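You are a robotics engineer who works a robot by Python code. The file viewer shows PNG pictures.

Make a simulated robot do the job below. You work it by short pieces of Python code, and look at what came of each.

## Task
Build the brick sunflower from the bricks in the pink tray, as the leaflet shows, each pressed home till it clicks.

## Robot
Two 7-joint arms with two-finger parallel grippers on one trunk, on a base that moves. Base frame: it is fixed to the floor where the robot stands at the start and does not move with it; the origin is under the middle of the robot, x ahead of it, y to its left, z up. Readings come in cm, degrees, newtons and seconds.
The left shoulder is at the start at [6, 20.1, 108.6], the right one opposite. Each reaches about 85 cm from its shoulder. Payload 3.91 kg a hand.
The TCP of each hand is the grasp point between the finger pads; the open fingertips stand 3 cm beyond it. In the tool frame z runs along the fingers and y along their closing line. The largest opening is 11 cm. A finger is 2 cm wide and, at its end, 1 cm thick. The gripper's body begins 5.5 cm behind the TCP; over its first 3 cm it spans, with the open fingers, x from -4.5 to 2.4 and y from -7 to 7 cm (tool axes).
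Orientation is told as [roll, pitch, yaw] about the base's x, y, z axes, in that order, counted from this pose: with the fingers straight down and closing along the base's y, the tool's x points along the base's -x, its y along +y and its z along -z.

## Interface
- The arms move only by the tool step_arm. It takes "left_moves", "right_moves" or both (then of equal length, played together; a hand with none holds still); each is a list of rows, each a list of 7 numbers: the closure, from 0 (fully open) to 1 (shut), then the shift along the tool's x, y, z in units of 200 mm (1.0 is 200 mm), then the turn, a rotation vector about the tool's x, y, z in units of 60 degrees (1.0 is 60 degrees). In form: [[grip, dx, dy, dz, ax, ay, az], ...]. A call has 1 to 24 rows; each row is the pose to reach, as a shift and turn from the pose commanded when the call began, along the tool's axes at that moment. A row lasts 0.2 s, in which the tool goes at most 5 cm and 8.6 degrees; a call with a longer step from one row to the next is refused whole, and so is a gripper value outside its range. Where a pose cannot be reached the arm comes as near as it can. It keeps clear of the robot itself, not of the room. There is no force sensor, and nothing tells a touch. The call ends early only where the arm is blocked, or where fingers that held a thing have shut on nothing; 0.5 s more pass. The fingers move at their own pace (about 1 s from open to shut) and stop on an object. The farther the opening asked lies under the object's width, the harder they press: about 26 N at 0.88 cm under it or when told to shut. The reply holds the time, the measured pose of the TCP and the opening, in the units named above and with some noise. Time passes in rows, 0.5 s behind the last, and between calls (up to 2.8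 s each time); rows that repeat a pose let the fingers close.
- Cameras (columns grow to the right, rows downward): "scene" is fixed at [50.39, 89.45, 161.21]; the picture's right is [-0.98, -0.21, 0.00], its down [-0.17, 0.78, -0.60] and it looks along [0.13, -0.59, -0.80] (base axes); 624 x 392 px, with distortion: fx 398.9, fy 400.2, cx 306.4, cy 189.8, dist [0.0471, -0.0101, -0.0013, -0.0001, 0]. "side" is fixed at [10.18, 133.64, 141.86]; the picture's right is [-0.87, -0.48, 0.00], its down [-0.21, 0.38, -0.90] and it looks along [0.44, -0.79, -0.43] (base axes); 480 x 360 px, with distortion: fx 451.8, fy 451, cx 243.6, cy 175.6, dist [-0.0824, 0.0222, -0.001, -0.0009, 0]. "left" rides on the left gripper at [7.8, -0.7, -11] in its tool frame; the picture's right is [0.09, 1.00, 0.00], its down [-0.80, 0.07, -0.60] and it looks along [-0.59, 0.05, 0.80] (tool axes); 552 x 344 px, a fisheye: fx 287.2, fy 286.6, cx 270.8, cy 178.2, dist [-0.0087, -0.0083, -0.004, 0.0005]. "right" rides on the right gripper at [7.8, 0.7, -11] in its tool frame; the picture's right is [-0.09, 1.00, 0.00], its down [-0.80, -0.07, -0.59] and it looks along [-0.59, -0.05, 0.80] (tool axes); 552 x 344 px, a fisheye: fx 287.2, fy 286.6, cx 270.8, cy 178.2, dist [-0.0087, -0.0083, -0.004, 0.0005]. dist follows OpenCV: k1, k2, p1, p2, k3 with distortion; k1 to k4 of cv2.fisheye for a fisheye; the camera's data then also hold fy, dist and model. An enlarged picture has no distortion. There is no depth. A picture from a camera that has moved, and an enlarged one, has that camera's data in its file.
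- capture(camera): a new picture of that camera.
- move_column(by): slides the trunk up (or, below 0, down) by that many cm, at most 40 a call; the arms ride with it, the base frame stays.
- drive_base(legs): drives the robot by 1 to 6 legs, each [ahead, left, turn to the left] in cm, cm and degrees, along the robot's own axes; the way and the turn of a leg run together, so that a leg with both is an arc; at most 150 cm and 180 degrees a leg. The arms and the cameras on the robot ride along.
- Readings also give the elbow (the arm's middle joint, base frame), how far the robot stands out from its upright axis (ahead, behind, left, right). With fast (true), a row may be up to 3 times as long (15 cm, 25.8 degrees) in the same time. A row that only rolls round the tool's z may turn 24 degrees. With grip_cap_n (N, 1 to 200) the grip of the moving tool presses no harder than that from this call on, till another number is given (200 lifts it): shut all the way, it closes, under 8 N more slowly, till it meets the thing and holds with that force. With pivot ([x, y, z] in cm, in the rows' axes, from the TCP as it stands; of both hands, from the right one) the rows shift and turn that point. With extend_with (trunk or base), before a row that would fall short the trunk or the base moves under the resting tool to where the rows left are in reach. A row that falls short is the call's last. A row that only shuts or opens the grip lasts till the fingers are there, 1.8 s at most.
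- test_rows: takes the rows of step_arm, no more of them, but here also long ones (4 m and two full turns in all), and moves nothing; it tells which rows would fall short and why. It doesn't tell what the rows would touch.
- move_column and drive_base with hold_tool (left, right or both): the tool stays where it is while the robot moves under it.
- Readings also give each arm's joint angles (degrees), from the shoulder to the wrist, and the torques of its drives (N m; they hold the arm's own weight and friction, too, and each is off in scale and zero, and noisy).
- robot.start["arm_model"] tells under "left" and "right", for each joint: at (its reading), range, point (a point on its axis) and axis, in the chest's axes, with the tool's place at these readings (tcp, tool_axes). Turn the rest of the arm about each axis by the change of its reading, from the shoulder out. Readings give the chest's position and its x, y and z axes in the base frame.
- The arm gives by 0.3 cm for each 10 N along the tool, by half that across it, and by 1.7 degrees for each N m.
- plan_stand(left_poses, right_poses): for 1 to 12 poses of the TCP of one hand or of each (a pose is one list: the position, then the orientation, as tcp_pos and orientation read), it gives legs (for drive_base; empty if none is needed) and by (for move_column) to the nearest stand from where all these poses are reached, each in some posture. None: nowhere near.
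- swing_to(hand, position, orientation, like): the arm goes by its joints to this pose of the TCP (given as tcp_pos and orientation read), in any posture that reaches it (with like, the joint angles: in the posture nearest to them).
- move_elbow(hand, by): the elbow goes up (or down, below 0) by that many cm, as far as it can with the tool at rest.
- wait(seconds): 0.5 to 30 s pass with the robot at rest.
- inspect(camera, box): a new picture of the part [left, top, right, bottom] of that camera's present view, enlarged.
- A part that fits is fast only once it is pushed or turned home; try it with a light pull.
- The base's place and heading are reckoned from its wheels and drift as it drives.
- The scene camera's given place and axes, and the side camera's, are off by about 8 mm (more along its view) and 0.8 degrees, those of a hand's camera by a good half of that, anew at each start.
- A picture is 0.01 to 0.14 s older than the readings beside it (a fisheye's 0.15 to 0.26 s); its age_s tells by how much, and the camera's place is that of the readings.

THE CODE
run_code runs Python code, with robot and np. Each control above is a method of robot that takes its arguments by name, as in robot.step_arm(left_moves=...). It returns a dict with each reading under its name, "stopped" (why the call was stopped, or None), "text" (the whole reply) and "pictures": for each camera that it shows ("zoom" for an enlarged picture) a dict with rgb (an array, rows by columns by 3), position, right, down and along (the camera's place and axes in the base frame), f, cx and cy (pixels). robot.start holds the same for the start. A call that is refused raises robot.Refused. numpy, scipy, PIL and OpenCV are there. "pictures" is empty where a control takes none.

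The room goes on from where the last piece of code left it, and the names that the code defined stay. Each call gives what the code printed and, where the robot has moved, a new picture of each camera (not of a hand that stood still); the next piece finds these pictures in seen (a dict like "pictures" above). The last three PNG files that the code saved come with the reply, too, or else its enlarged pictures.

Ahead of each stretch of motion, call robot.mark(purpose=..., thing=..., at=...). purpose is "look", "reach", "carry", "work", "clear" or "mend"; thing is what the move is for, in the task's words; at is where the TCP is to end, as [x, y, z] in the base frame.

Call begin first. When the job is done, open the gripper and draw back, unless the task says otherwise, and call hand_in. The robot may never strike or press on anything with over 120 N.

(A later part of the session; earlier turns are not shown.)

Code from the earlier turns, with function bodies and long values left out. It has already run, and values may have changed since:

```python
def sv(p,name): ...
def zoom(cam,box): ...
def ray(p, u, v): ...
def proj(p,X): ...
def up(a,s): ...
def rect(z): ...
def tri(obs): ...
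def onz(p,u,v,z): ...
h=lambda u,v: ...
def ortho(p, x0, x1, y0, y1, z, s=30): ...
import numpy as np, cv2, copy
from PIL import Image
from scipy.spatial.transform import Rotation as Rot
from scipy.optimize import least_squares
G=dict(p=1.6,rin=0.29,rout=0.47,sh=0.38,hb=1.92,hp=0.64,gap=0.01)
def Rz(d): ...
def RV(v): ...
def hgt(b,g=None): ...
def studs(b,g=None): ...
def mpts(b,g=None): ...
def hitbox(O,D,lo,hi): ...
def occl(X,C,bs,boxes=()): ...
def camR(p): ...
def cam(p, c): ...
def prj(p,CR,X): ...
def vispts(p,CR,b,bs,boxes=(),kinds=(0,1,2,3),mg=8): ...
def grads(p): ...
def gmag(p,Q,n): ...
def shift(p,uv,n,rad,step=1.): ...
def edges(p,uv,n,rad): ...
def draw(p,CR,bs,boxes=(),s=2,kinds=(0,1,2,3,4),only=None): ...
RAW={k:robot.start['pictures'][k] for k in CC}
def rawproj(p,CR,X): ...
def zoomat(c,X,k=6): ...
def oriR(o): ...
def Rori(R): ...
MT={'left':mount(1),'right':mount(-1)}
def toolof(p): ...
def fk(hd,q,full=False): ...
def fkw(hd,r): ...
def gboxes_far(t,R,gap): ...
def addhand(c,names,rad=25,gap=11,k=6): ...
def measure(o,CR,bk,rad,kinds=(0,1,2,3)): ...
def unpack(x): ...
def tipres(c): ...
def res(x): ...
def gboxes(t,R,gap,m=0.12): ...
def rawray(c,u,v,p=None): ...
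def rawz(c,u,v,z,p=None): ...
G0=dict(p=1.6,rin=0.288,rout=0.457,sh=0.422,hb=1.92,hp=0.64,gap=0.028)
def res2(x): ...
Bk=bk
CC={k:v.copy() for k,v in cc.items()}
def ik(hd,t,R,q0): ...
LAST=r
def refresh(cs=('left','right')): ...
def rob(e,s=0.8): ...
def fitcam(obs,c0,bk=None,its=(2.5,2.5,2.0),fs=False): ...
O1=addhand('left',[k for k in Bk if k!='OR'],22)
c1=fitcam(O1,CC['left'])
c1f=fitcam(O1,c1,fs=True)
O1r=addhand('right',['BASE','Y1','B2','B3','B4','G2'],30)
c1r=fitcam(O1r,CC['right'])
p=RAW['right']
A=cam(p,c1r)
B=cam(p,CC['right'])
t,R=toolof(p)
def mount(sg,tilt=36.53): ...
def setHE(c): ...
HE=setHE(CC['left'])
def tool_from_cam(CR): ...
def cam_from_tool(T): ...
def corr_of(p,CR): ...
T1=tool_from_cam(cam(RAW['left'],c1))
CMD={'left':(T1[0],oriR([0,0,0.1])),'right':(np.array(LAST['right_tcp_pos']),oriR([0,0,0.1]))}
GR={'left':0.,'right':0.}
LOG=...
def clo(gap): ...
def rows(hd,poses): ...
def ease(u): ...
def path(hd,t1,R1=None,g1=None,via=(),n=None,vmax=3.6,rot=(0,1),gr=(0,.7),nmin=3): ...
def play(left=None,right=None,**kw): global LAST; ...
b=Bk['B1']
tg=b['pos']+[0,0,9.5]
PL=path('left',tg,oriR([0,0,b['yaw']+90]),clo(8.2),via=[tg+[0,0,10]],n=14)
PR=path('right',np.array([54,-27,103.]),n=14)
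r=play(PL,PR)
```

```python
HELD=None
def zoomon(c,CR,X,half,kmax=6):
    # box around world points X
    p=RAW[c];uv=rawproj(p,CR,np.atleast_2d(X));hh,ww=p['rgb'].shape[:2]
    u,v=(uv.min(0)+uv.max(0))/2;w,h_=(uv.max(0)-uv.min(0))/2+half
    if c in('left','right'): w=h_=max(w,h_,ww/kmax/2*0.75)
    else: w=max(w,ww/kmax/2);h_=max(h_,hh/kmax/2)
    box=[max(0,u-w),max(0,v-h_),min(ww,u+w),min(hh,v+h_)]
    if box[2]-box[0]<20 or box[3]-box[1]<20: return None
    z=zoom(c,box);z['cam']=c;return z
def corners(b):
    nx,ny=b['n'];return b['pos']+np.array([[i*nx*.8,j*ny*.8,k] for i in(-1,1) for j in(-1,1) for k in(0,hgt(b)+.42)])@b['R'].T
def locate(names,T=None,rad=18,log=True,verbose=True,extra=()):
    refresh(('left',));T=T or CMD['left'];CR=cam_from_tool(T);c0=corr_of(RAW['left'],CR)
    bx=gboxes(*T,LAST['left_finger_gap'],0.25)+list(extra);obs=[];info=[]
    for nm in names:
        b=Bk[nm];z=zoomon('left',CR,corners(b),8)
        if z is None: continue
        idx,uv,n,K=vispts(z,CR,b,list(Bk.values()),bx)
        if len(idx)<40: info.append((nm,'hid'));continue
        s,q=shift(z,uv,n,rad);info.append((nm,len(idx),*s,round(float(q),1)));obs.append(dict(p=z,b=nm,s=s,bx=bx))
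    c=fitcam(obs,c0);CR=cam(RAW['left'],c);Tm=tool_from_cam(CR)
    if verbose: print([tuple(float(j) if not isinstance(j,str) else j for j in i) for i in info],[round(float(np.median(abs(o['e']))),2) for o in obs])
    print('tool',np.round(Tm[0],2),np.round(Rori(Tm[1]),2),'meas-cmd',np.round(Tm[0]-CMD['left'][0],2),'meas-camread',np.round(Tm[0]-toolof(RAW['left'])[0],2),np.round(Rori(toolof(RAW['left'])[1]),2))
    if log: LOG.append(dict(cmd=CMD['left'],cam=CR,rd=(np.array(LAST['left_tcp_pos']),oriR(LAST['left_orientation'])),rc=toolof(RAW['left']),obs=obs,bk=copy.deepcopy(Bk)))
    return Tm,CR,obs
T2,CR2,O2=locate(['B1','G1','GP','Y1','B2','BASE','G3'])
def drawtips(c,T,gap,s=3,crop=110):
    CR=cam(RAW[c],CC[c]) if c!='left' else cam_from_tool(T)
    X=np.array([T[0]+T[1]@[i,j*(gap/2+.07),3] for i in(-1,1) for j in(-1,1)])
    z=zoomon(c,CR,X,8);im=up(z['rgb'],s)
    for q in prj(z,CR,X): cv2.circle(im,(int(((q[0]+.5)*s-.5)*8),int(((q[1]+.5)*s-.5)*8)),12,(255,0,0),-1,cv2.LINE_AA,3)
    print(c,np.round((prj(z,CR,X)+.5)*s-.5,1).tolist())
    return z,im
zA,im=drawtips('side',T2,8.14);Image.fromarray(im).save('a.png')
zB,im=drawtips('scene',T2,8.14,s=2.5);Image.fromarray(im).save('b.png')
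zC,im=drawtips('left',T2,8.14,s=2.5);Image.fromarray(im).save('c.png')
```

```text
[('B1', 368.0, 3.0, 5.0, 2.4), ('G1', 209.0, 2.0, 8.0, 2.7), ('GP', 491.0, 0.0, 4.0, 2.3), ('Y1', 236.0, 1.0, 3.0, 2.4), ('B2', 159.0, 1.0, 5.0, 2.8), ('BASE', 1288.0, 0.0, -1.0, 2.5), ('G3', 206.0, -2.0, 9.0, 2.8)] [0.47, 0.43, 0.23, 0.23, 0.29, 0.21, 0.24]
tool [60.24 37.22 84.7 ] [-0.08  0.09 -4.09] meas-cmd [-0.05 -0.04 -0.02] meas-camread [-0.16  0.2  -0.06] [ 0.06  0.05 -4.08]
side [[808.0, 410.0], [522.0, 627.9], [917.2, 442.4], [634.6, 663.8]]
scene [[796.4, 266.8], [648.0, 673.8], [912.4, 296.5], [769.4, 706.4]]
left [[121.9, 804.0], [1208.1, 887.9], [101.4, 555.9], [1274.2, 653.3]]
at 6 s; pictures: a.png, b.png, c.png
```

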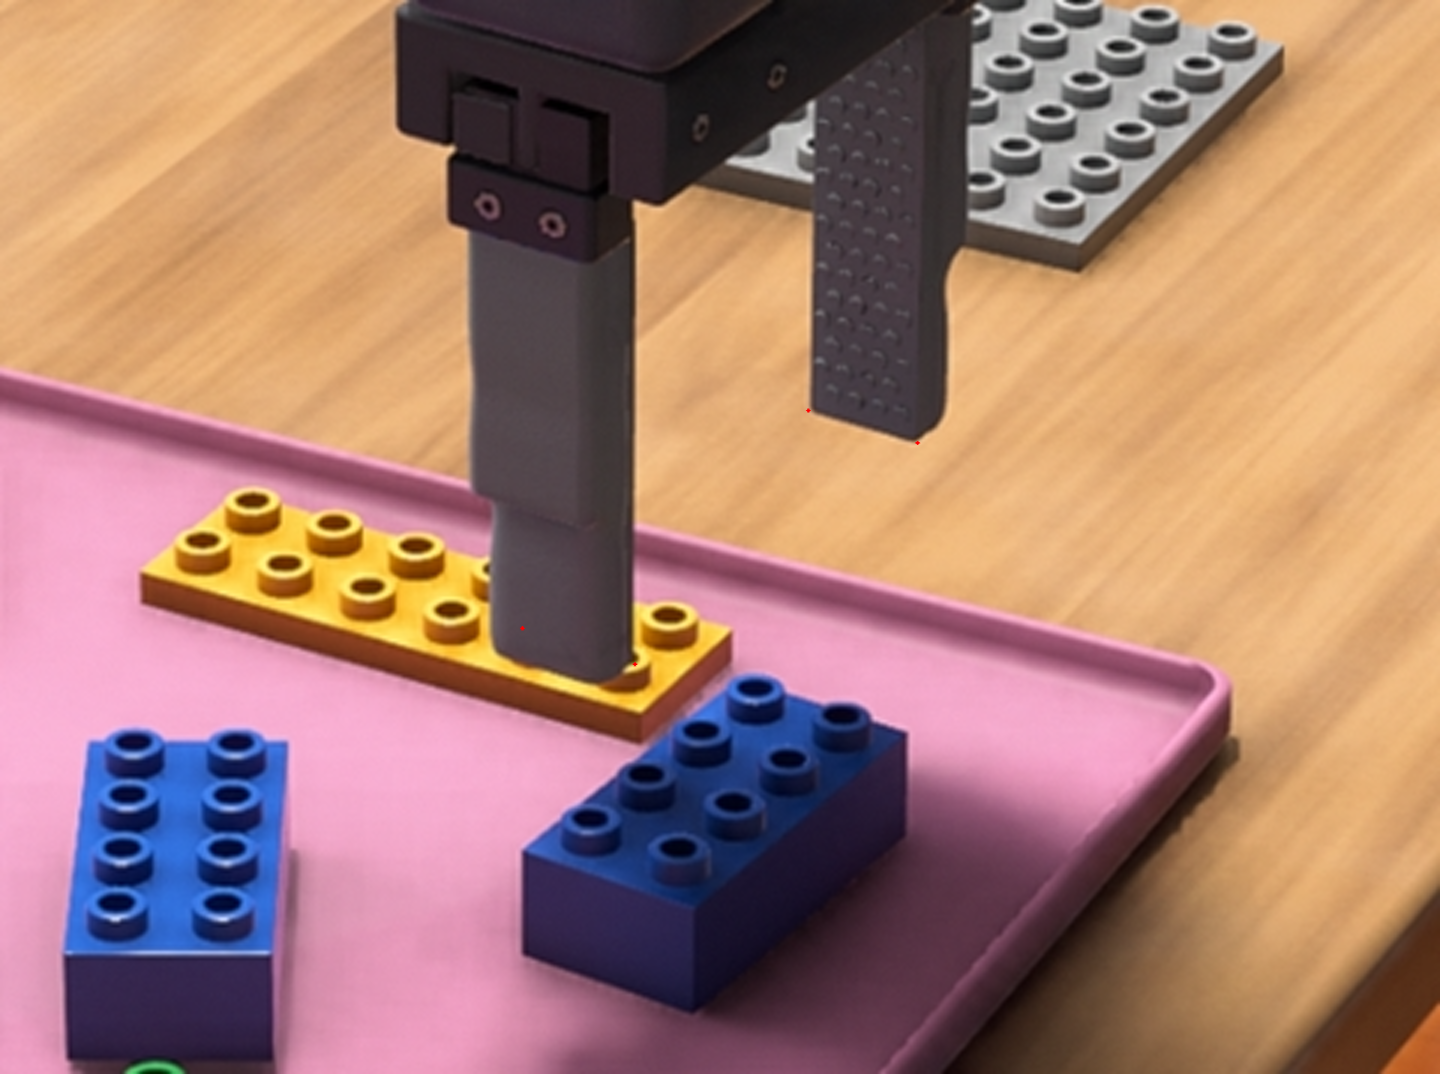

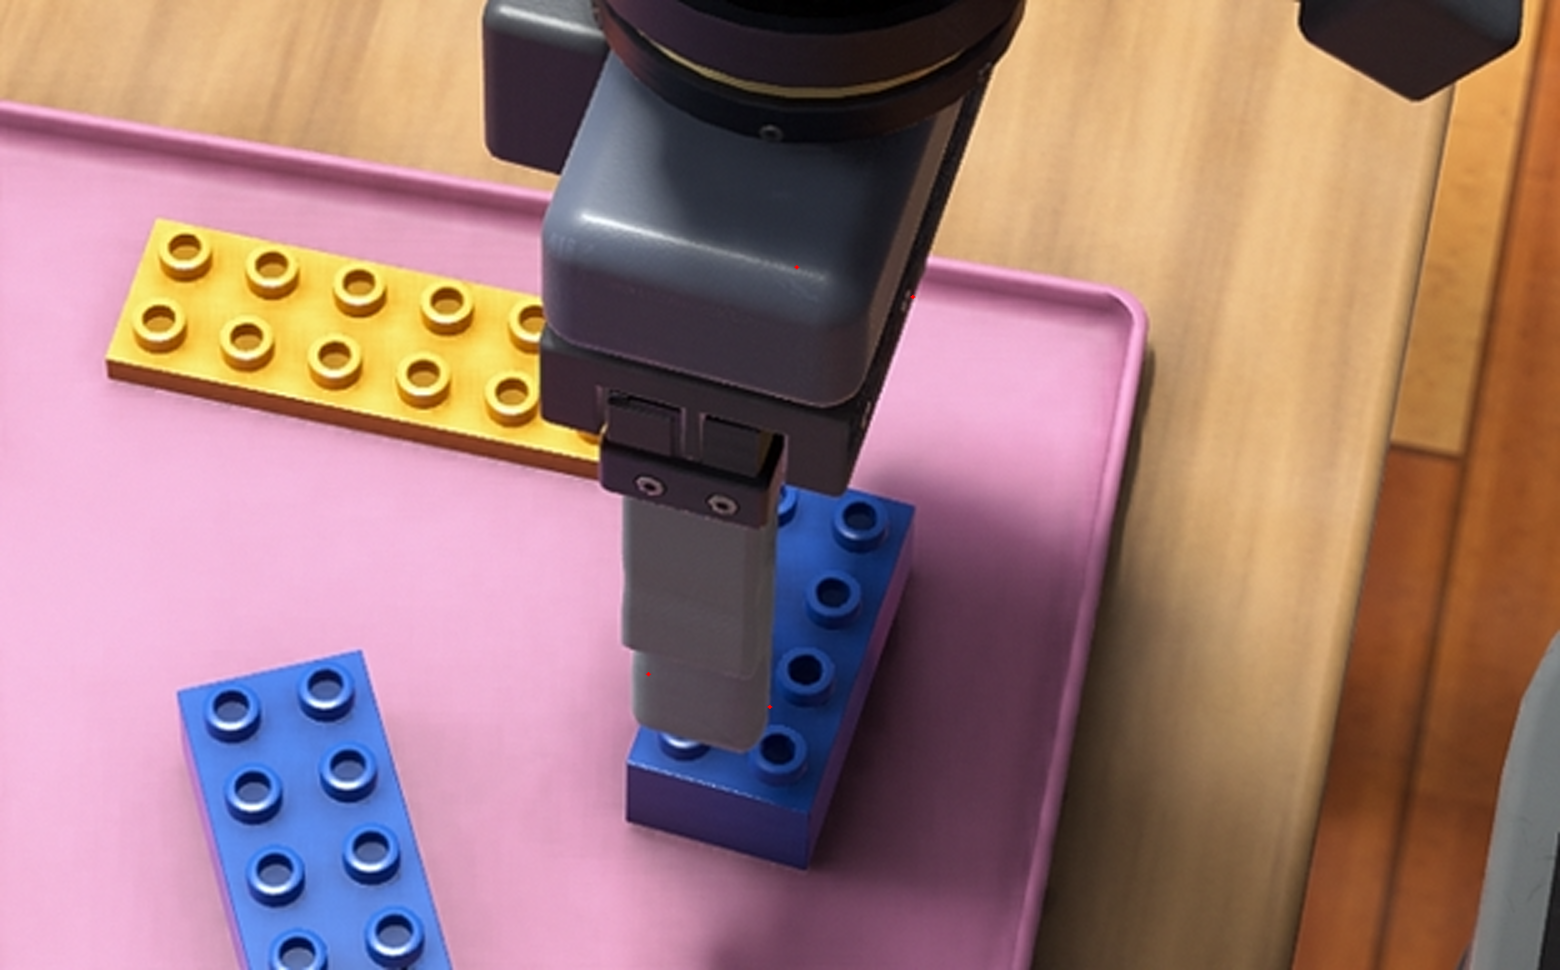

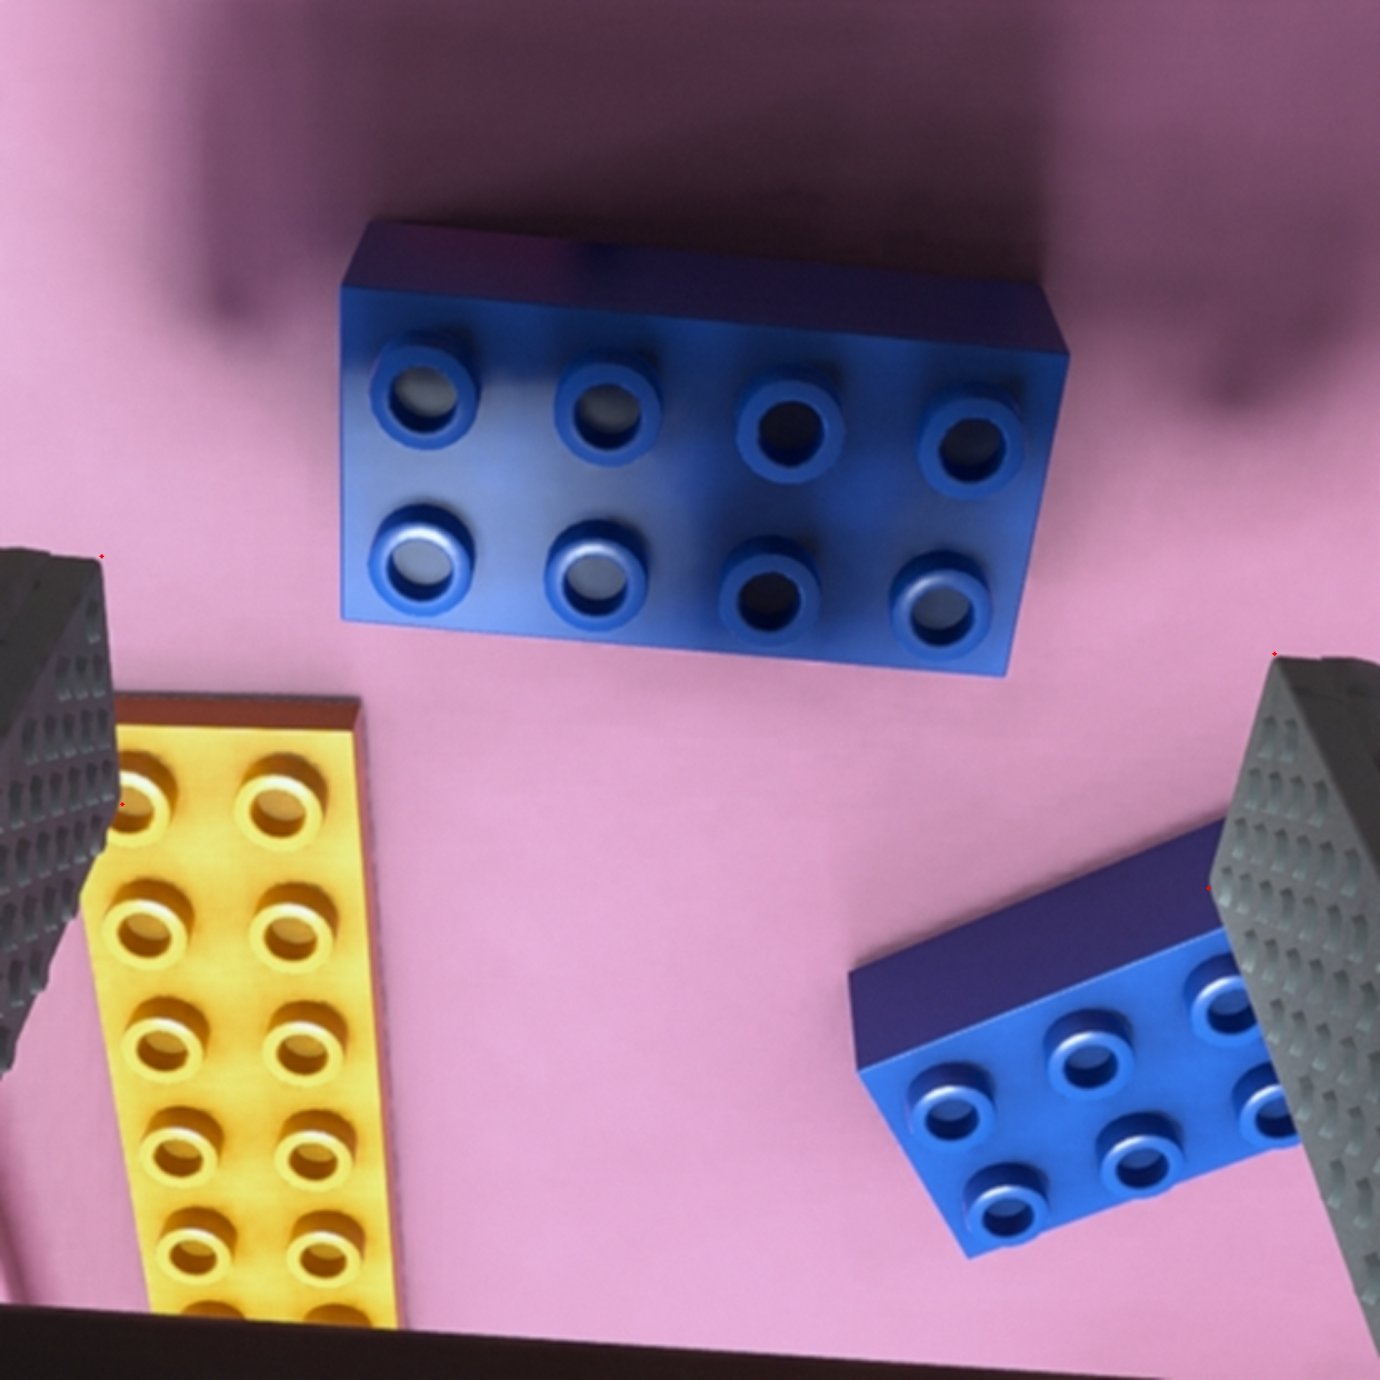

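```python
OFF=T2[0]-CMD['left'][0]   # measured minus commanded
RO=np.array([0.2,-0.2,0.05]) # map -> base frame, for marks
def mk(purpose,thing,t): robot.mark(purpose=purpose,thing=thing,at=[round(float(v),1) for v in np.array(t)+RO])
def grasp(nm,yaw,tip,Tm,thing,width):
    global HELD
    b=Bk[nm];off=Tm[0]-CMD['left'][0];dy=Rori(Tm[1])[2]-Rori(CMD['left'][1])[2]
    tg=b['pos']+[0,0,3+tip]
    mk('reach',thing,tg)
    P=path('left',tg-off,oriR([0,0,yaw-dy]),n=5);P.append(P[-1]);P.append((P[-1][0],P[-1][1],1.0))
    r=play(P)
    assert abs(r['left_finger_gap']-width+0.15)<0.35,'gap'
    Rt=oriR([0,0,yaw]);HELD=dict(b=nm,t=Rt.T@(b['pos']-tg),R=Rt.T@b['R'],thing=thing,w=width)
def heldpose(T):
    b=Bk[HELD['b']];b['pos']=T[0]+T[1]@HELD['t'];b['R']=T[1]@HELD['R'];return b
def site(dx,dy,z):
    B=Bk['BASE'];return B['pos']+B['R']@[dx,dy,z]
def carry(seat,yaw,hover=1.1,lift=8,n=None):
    R=oriR([0,0,yaw]);tg=seat-R@HELD['t']
    mk('carry',HELD['thing'],tg)
    t0=CMD['left'][0];e=tg+[0,0,hover];zt=max(e[2]+lift-2,t0[2]+lift+2)
    P=path('left',e,R,via=[[*t0[:2],zt-3],[*t0[:2],zt],[*e[:2],zt],[*e[:2],zt-2]],rot=(0.12,0.92),n=n)
    play(P);heldpose(CMD['left'])
grasp('B1',Bk['B1']['yaw']+90,0.75,T2,'first blue brick',6.4)
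carry(site(1.6,0,0.64),Bk['BASE']['yaw'])
```

```text
t 8.8 stop None cmd [60.35 37.29 78.99] read [60.55, 36.95, 79.1] [0.0, 0.3, -4.7] gap 6.26 
   q [-1.3, 48.8, -12.0, 118.3, -44.3, 15.8, 31.8] tq [-4.49, -12.27, 0.84, -1.71, 0.09, -0.03, 0.02] chest 108.51
t 12.7 stop None cmd [71.35  9.71 80.28] read [71.56, 9.33, 80.35] [-0.3, 0.1, 1.2] gap 6.26 
   q [-25.6, 71.1, 1.1, 78.1, -27.9, 43.2, 49.7] tq [-5.83, -16.9, 2.23, -4.7, 0.17, 0.05, 0.04] chest 108.61
at 13 s; pictures: scene, left, side
```

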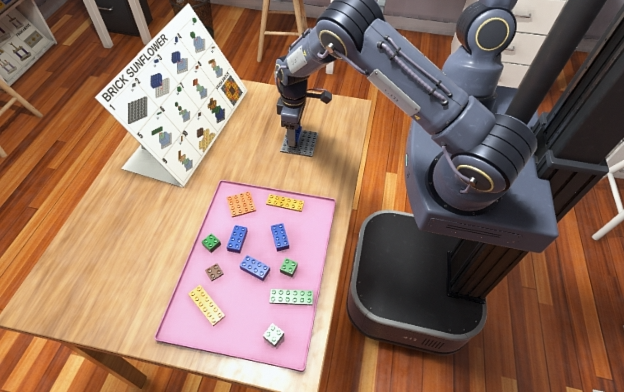

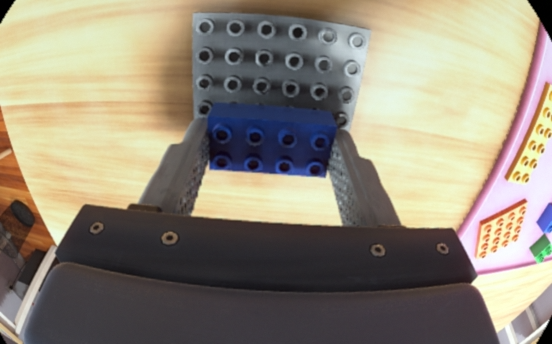

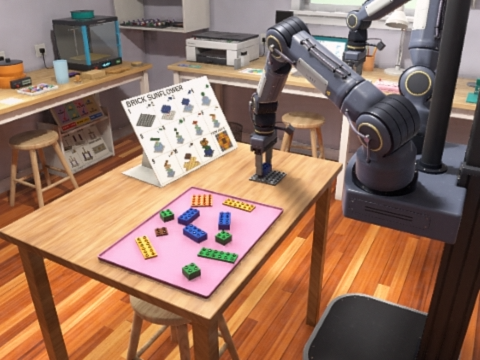

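```python
def fitbricks(nms,views,prior=(.5,.5,.5,3,3,3),rad0=10,kinds=(0,1,2,3),quiet=False):
    # rigid group fit. views: list of (pic,CR,boxes,weight)
    B0={k:(Bk[k]['pos'].copy(),Bk[k]['R'].copy()) for k in nms};piv=B0[nms[0]][0]
    def setp(v):
        R=RV(v[3:])
        for k in nms: Bk[k]['pos']=piv+v[:3]+R@(B0[k][0]-piv);Bk[k]['R']=R@B0[k][1]
    obs=[]
    for p,CR,bx,w in views:
        V={k:vispts(p,CR,Bk[k],list(Bk.values()),bx,kinds) for k in nms};V={k:v for k,v in V.items() if len(v[0])>5}
        if sum(len(v[0]) for v in V.values())<25: continue
        s=shift(p,np.concatenate([v[1] for v in V.values()]),np.concatenate([v[2] for v in V.values()]),rad0 if p['cam']=='left' else min(rad0,6))[0] if rad0 else None
        obs+=[dict(p=p,b=k,s=s,s0=s,bx=bx,CR=CR,w=w) for k in V]
    LP={k:mpts(Bk[k])[0] for k in nms}
    def f(v):
        setp(v);out=[]
        for o in obs:
            idx,q,n=o['m'];b=Bk[o['b']];o['e']=((prj(o['p'],o['CR'],b['pos']+LP[o['b']][idx]@b['R'].T)-q)*n).sum(1);out.append(o['w']*rob(o['e']))
        return np.concatenate(out+[v/np.array(prior)])
    v=np.zeros(6)
    for rad in (3.5,2.5,2.):
        for o in obs: measure(o,o['CR'],Bk,rad,kinds)
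        v=least_squares(f,v,x_scale=np.array([.1,.1,.1,1,1,1]),max_nfev=40).x;f(v)
    if not quiet: print('  fit',nms[0],np.round(v,2),[(o['p']['cam'],o['b'],len(o['e']),round(float(np.median(abs(o['e']))),2)) for o in obs if len(o['e'])])
    return v
def rel(nm,ref='BASE'):
    b=Bk[nm];B=Bk[ref];t=B['R'].T@(b['pos']-B['pos']);R=B['R'].T@b['R']
    yaw=np.degrees(np.arctan2(R[1,0],R[0,0]));k=np.round(yaw/90)*90
    return t,np.degrees(Rot.from_matrix(R@Rz(-k)).as_rotvec()),k
def farview(c,nms,T=None):
    T=T or CMD['left']
    if c=='right': refresh(('right',));CR=RCAM
    else: CR=cam(RAW[c],CC[c])
    z=zoomon(c,CR,np.concatenate([corners(Bk[k]) for k in nms]),6)
    return (z,CR,gboxes_far(*T,LAST['left_finger_gap']),1.)
def show(v,name,s=2,ov=True):
    Image.fromarray(draw(v[0],v[1],list(Bk.values()),v[2],s=s) if ov else up(v[0]['rgb'],s)).save(name)
T3,CR3,O3=locate(['BASE','OR','Y1'])
T3b,CR3b,_=locate(['BASE'],T3,log=False)
heldpose(T3);zh=zoomon('left',CR3,corners(Bk['B1']),8);vl=(zh,CR3,gboxes(*T3,6.26,0.03),1.)
fitbricks(['B1'],[vl]);print(rel('B1'))
vs=farview('side',['BASE','B1'],T3)
fitbricks(['B1'],[vl,vs]);print(rel('B1'))
show(vl,'a.png');show(vs,'b.png',3)
refresh(('right',));RCAM=cam(RAW['right'],c1r);vr=farview('right',['BASE','B1'],T3);show(vr,'c.png')
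```

```text
[('BASE', 721.0, 5.0, -1.0, 2.7), ('OR', 610.0, 8.0, 3.0, 2.1), ('Y1', 438.0, 9.0, 0.0, 2.3)] [0.38, 0.29, 0.23]
tool [71.39  9.64 80.31] [-0.33  0.13  1.28] meas-cmd [ 0.04 -0.07  0.03] meas-camread [-0.12  0.14  0.05] [-0.21  0.17  1.08]
[('BASE', 725.0, 0.0, 0.0, 2.7)] [0.39]
tool [71.43  9.65 80.27] [-0.51  0.56  1.2 ] meas-cmd [ 0.07 -0.06 -0.01] meas-camread [-0.09  0.15  0.01] [-0.21  0.17  1.08]
  fit B1 [-0.05 -0.01 -0.04  0.07 -0.28  0.25] [('left', 'B1', 321, 0.33)]
(array([ 1.57997457, -0.09994308,  1.72425733]), array([-0.2653265 , -0.14542014,  0.18109823]), np.float64(-90.0))
  fit B1 [ 0.01  0.   -0.01  0.04 -0.08  0.02] [('left', 'B1', 322, 0.3), ('side', 'B1', 188, 0.37)]
(array([ 1.58615533, -0.09846044,  1.71759645]), array([-0.230928  , -0.22420142,  0.20391696]), np.float64(-90.0))
at 13 s; pictures: a.png, b.png, c.png
```

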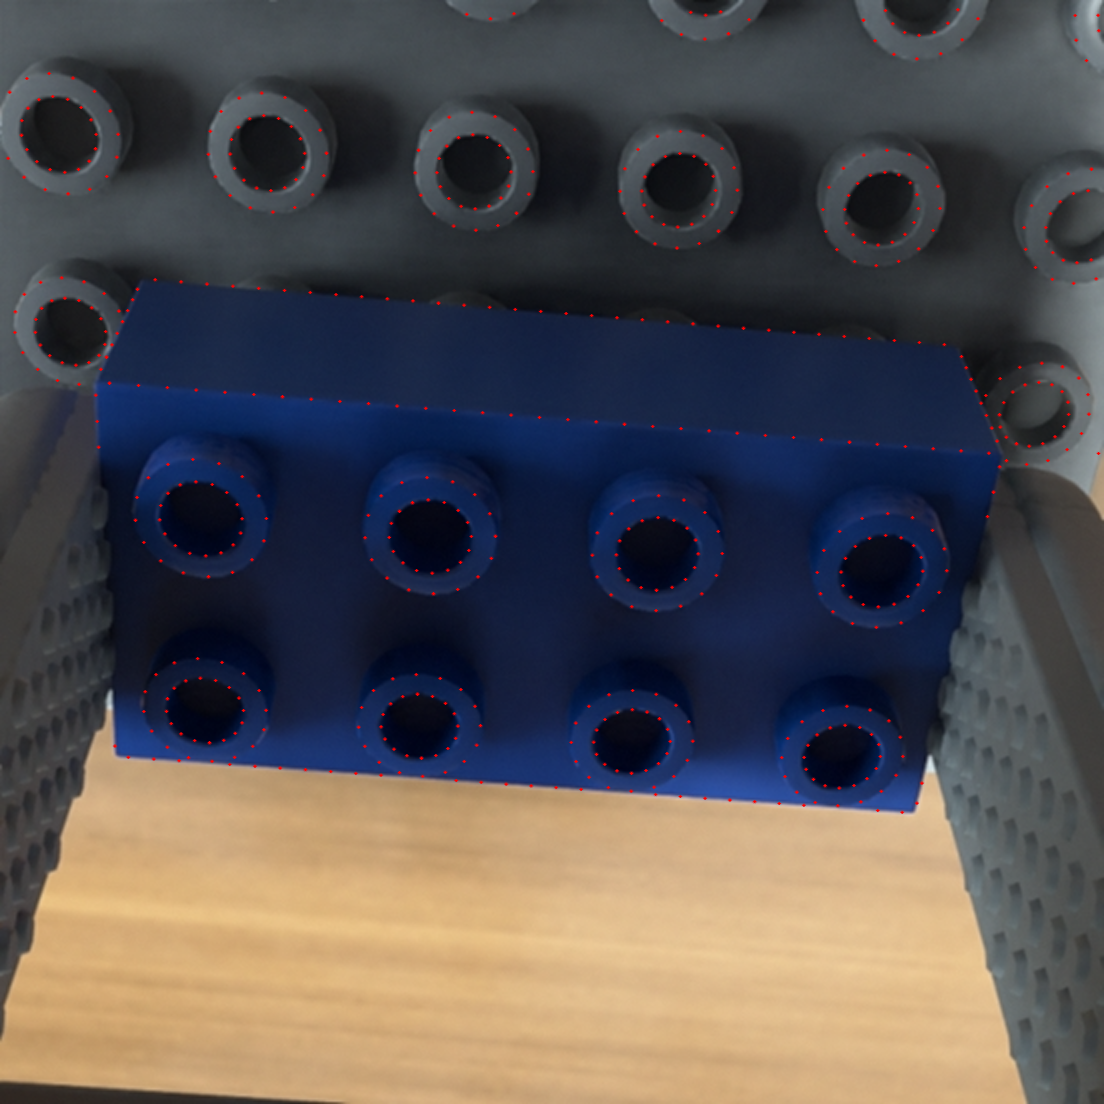

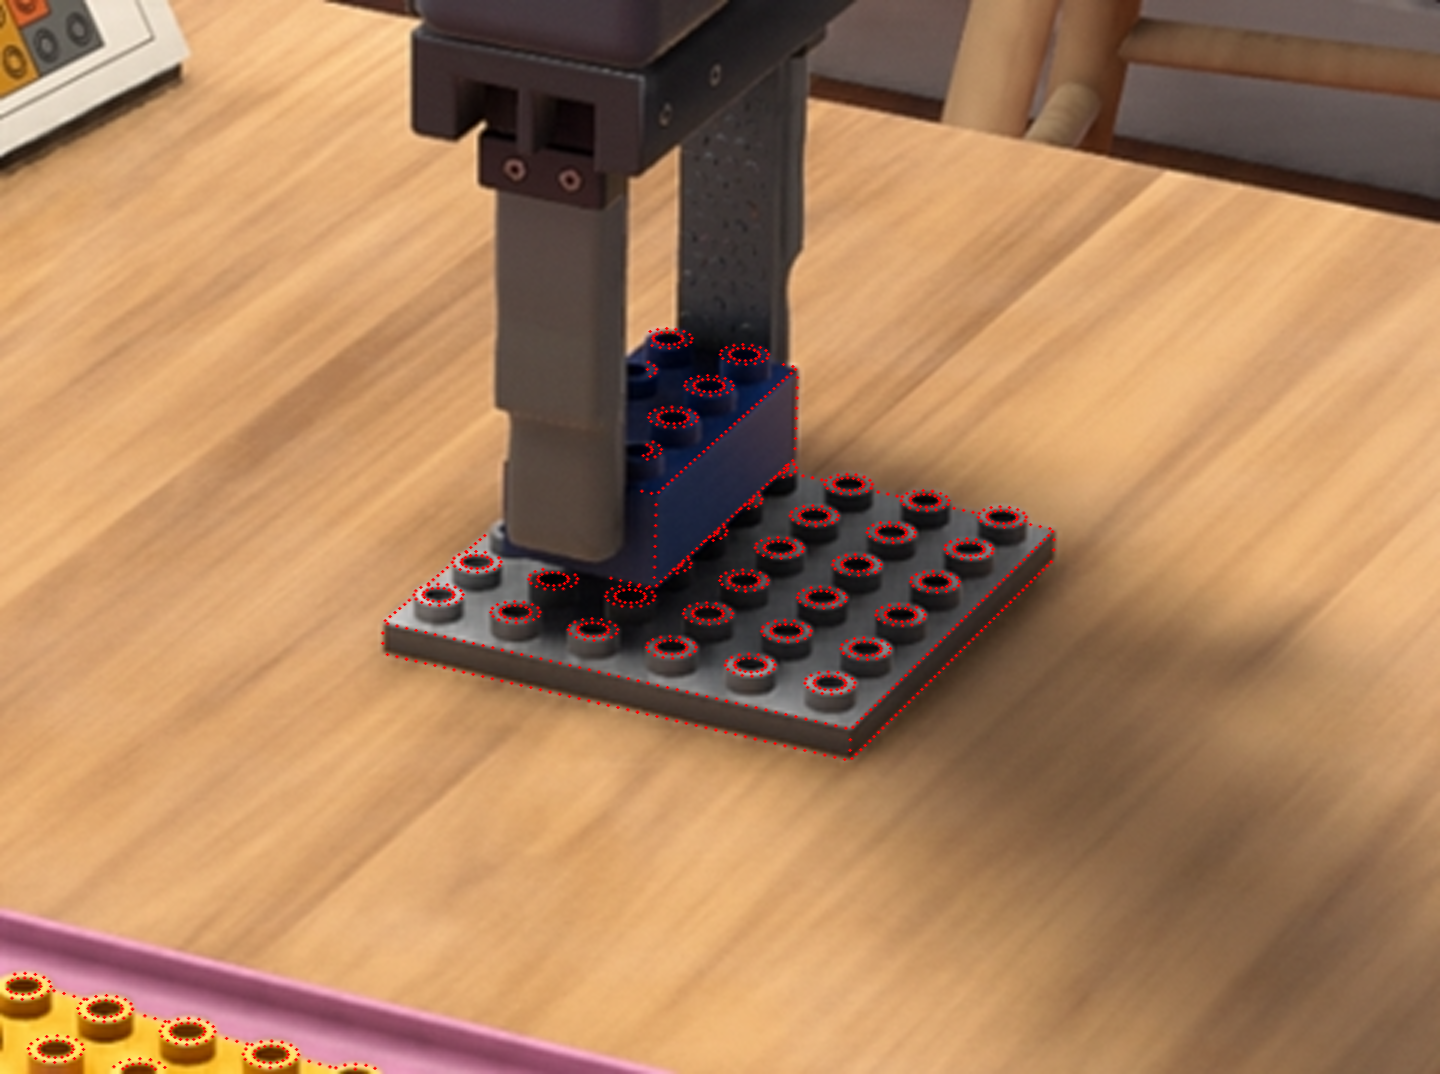

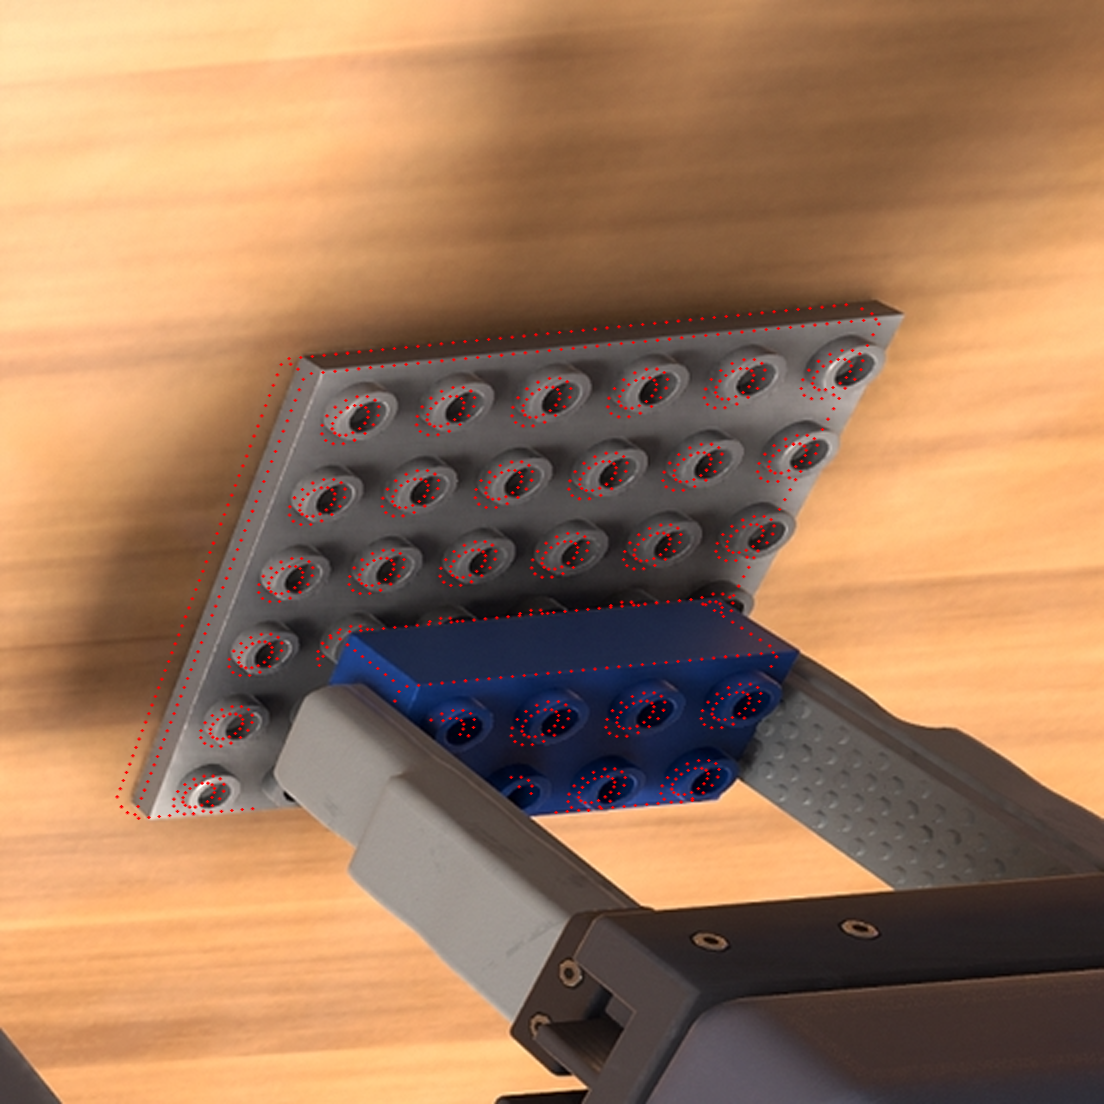

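```python
def calright(names,rad=20):
    global RCAM
    refresh(('right',));obs=[];bx=gboxes_far(*CMD['left'],LAST['left_finger_gap'])
    for nm in names:
        z=zoomon('right',RCAM,corners(Bk[nm]),8);idx,uv,n,K=vispts(z,RCAM,Bk[nm],list(Bk.values()),bx)
        s,q=shift(z,uv,n,rad);obs.append(dict(p=z,b=nm,s=s,bx=bx))
    c=fitcam(obs,corr_of(RAW['right'],RCAM));RCAM=cam(RAW['right'],c);print('right',np.round(c,2),[round(float(np.median(abs(o['e']))),2) for o in obs])
calright(['BASE','OR','Y1'])
vr=farview('right',['BASE','B1'],T3);fitbricks(['B1'],[vl,vs,vr]);print(rel('B1'))
def sethold(T):
    b=Bk[HELD['b']];HELD['t']=T[1].T@(b['pos']-T[0]);HELD['R']=T[1].T@b['R'];print('  in hand',np.round(HELD['t'],2))
sethold(T3)
def press(goal,over,tilt=False):
    global SEAT
    t,rv,k=rel(HELD['b']);B=Bk['BASE'];d=B['R']@(np.array(goal)-t)
    t0,Rc=CMD['left'];dR=RV(-(B['R']@rv)) if tilt else Rz(-rv[2]);R=dR@Rc
    d=d+Rc@HELD['t']-R@HELD['t']
    SEAT=t0+d;g=GR['left'];h0=-d[2]
    mk('work',HELD['thing'],SEAT)
    zs_=[h0-0.5*(h0-0.55),0.55,0.35,0.15]+list(np.linspace(-0.05,-over,max(2,int(np.ceil(over/0.22)))))+[-over]
    play([(SEAT+[0,0,z],R,g) for z in zs_])
press([1.6,0,0.64],0.6)
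def check(ref,far=('side','right'),dz=None,pics=True,T=None):
    if T is None:
        refresh(('left',));t,R=toolof(RAW['left']);T=(t+[-0.13,0.16,0.03],R)
    if HELD: heldpose(T)
    Tm,CR,O=locate(ref,T,rad=12)
    heldpose(Tm);nm=HELD['b']
    V=[(zoomon('left',CR,corners(Bk[nm]),8),CR,gboxes(*Tm,LAST['left_finger_gap'],0.03),1.)]+[farview(c,[nm,ref[0]],Tm) for c in far]
    fitbricks([nm],V[:1],quiet=True);print('  left only',[np.round(a,2) for a in rel(nm)])
    fitbricks([nm],V);print('  all',[np.round(a,2) for a in rel(nm)]);sethold(Tm)
    if pics:
        for v,n_,s in zip(V,'abc',(1.5,2.5,1.7)): show(v,n_+'.png',s,ov=False)
    return Tm,V
T4,V=check(['BASE','OR','Y1'])
```

```text
Traceback (most recent call last):
  File "code20", line 9, in <module>
    calright(['BASE','OR','Y1'])
    ~~~~~~~~^^^^^^^^^^^^^^^^^^^^
  File "code20", line 7, in calright
    s,q=shift(z,uv,n,rad);obs.append(dict(p=z,b=nm,s=s,bx=bx))
        ~~~~~^^^^^^^^^^^^
cv2.error: OpenCV(4.12.0) /io/opencv/modules/imgproc/src/imgwarp.cpp:1703: error: (-215:Assertion failed) !_map1.empty() in function 'remap'
at 13 s; pictures: 137_zoom.png, 138_zoom.png
```

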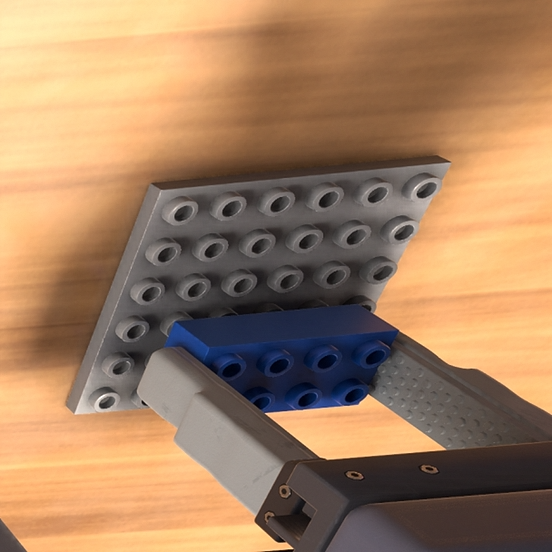

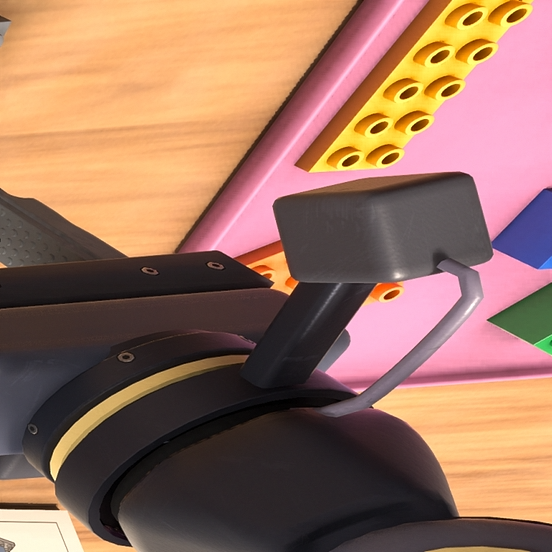

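```python
def calright(names,rad=20):
    global RCAM
    refresh(('right',));obs=[];bx=gboxes_far(*CMD['left'],LAST['left_finger_gap'])
    for nm in names:
        z=zoomon('right',RCAM,corners(Bk[nm]),8);idx,uv,n,K=vispts(z,RCAM,Bk[nm],list(Bk.values()),bx)
        if len(idx)<40: continue
        s,q=shift(z,uv,n,rad);obs.append(dict(p=z,b=nm,s=s,bx=bx));print(nm,len(idx),s,q)
    c=fitcam(obs,corr_of(RAW['right'],RCAM));RCAM=cam(RAW['right'],c);print('right',np.round(c,2),[round(float(np.median(abs(o['e']))),2) for o in obs])
calright(['BASE','Y1'])
vr=farview('right',['BASE','B1'],T3);fitbricks(['B1'],[vl,vs,vr]);print(rel('B1'))
assert np.abs(rel('B1')[0]-[1.586,-0.098,1.718]).max()<0.05
def sethold(T):
    b=Bk[HELD['b']];HELD['t']=T[1].T@(b['pos']-T[0]);HELD['R']=T[1].T@b['R'];print('  in hand',np.round(HELD['t'],2))
sethold(T3)
def press(goal,over,tilt=False):
    global SEAT
    t,rv,k=rel(HELD['b']);B=Bk['BASE'];d=B['R']@(np.array(goal)-t)
    t0,Rc=CMD['left'];dR=RV(-(B['R']@rv)) if tilt else Rz(-rv[2]);R=dR@Rc
    d=d+Rc@HELD['t']-R@HELD['t']
    SEAT=t0+d;g=GR['left'];h0=-d[2]
    mk('work',HELD['thing'],SEAT)
    zs_=[h0-0.5*(h0-0.55),0.55,0.35,0.15]+list(np.linspace(-0.05,-over,max(2,int(np.ceil(over/0.22)))))+[-over]
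    play([(SEAT+[0,0,z],R,g) for z in zs_])
def check(ref,far=('side','right'),dz=None,pics=True,T=None):
    if T is None:
        refresh(('left',));t,R=toolof(RAW['left']);T=(t+[-0.13,0.16,0.03],R)
    if HELD: heldpose(T)
    Tm,CR,O=locate(ref,T,rad=12)
    heldpose(Tm);nm=HELD['b']
    V=[(zoomon('left',CR,corners(Bk[nm]),8),CR,gboxes(*Tm,LAST['left_finger_gap'],0.03),1.)]+[farview(c,[nm,ref[0]],Tm) for c in far]
    fitbricks([nm],V[:1],quiet=True);print('  left only',[np.round(a,2) for a in rel(nm)])
    fitbricks([nm],V);print('  all',[np.round(a,2) for a in rel(nm)]);sethold(Tm)
    if pics:
        for v,n_,s in zip(V,'abc',(1.5,2.5,1.7)): show(v,n_+'.png',s,ov=False)
    return Tm,V
press([1.6,0,0.64],0.6)
T4,V=check(['BASE','OR','Y1'])
```

```text
BASE 831 [10. -2.] 2.116520014972281
Y1 222 [13. -2.] 2.351696339118454
right [-0.   -0.   -0.76 -0.46 -0.17 -0.28  0.  ] [0.25, 0.15]
  fit B1 [ 0.02 -0.01 -0.03 -0.19 -0.09 -0.1 ] [('left', 'B1', 316, 0.36), ('side', 'B1', 193, 0.44), ('right', 'B1', 233, 0.29)]
(array([ 1.6073938 , -0.10690211,  1.68684933]), array([-0.41913535, -0.3065053 ,  0.10129464]), np.float64(-90.0))
  in hand [ 0.02 -0.01  3.83]
t 14.4 stop None cmd [71.35  9.81 78.63] read [71.48, 9.49, 79.51] [-0.1, 0.1, 1.0] gap 6.26 
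   q [-24.8, 72.5, 1.7, 77.4, -29.3, 43.0, 50.6] tq [-3.46, -10.7, 1.35, -2.39, 0.13, -0.78, -0.02] chest 108.53
[('BASE', 735.0, -3.0, -3.0, 2.3), ('OR', 609.0, -5.0, 0.0, 2.3), ('Y1', 370.0, -6.0, 2.0, 2.5)] [0.5, 0.31, 0.34]
tool [71.4   9.75 79.46] [-0.12  0.19  1.4 ] meas-cmd [ 0.06 -0.06  0.82] meas-camread [-0.09  0.25  0.05] [-0.11  0.23  1.17]
  left only [array([1.59, 0.03, 0.89]), array([-0.06, -0.16,  0.33]), np.float64(-90.0)]
  fit B1 [ 0.08  0.   -0.1  -0.07 -0.39 -0.14] [('left', 'B1', 296, 0.51), ('side', 'B1', 131, 0.79), ('right', 'B1', 237, 0.3)]
  all [array([1.67, 0.03, 0.78]), array([-0.14, -0.55,  0.2 ]), np.float64(-90.0)]
  in hand [-0.03 -0.01  3.88]
at 14 s; pictures: scene, left, side, a.png, b.png, c.png
```

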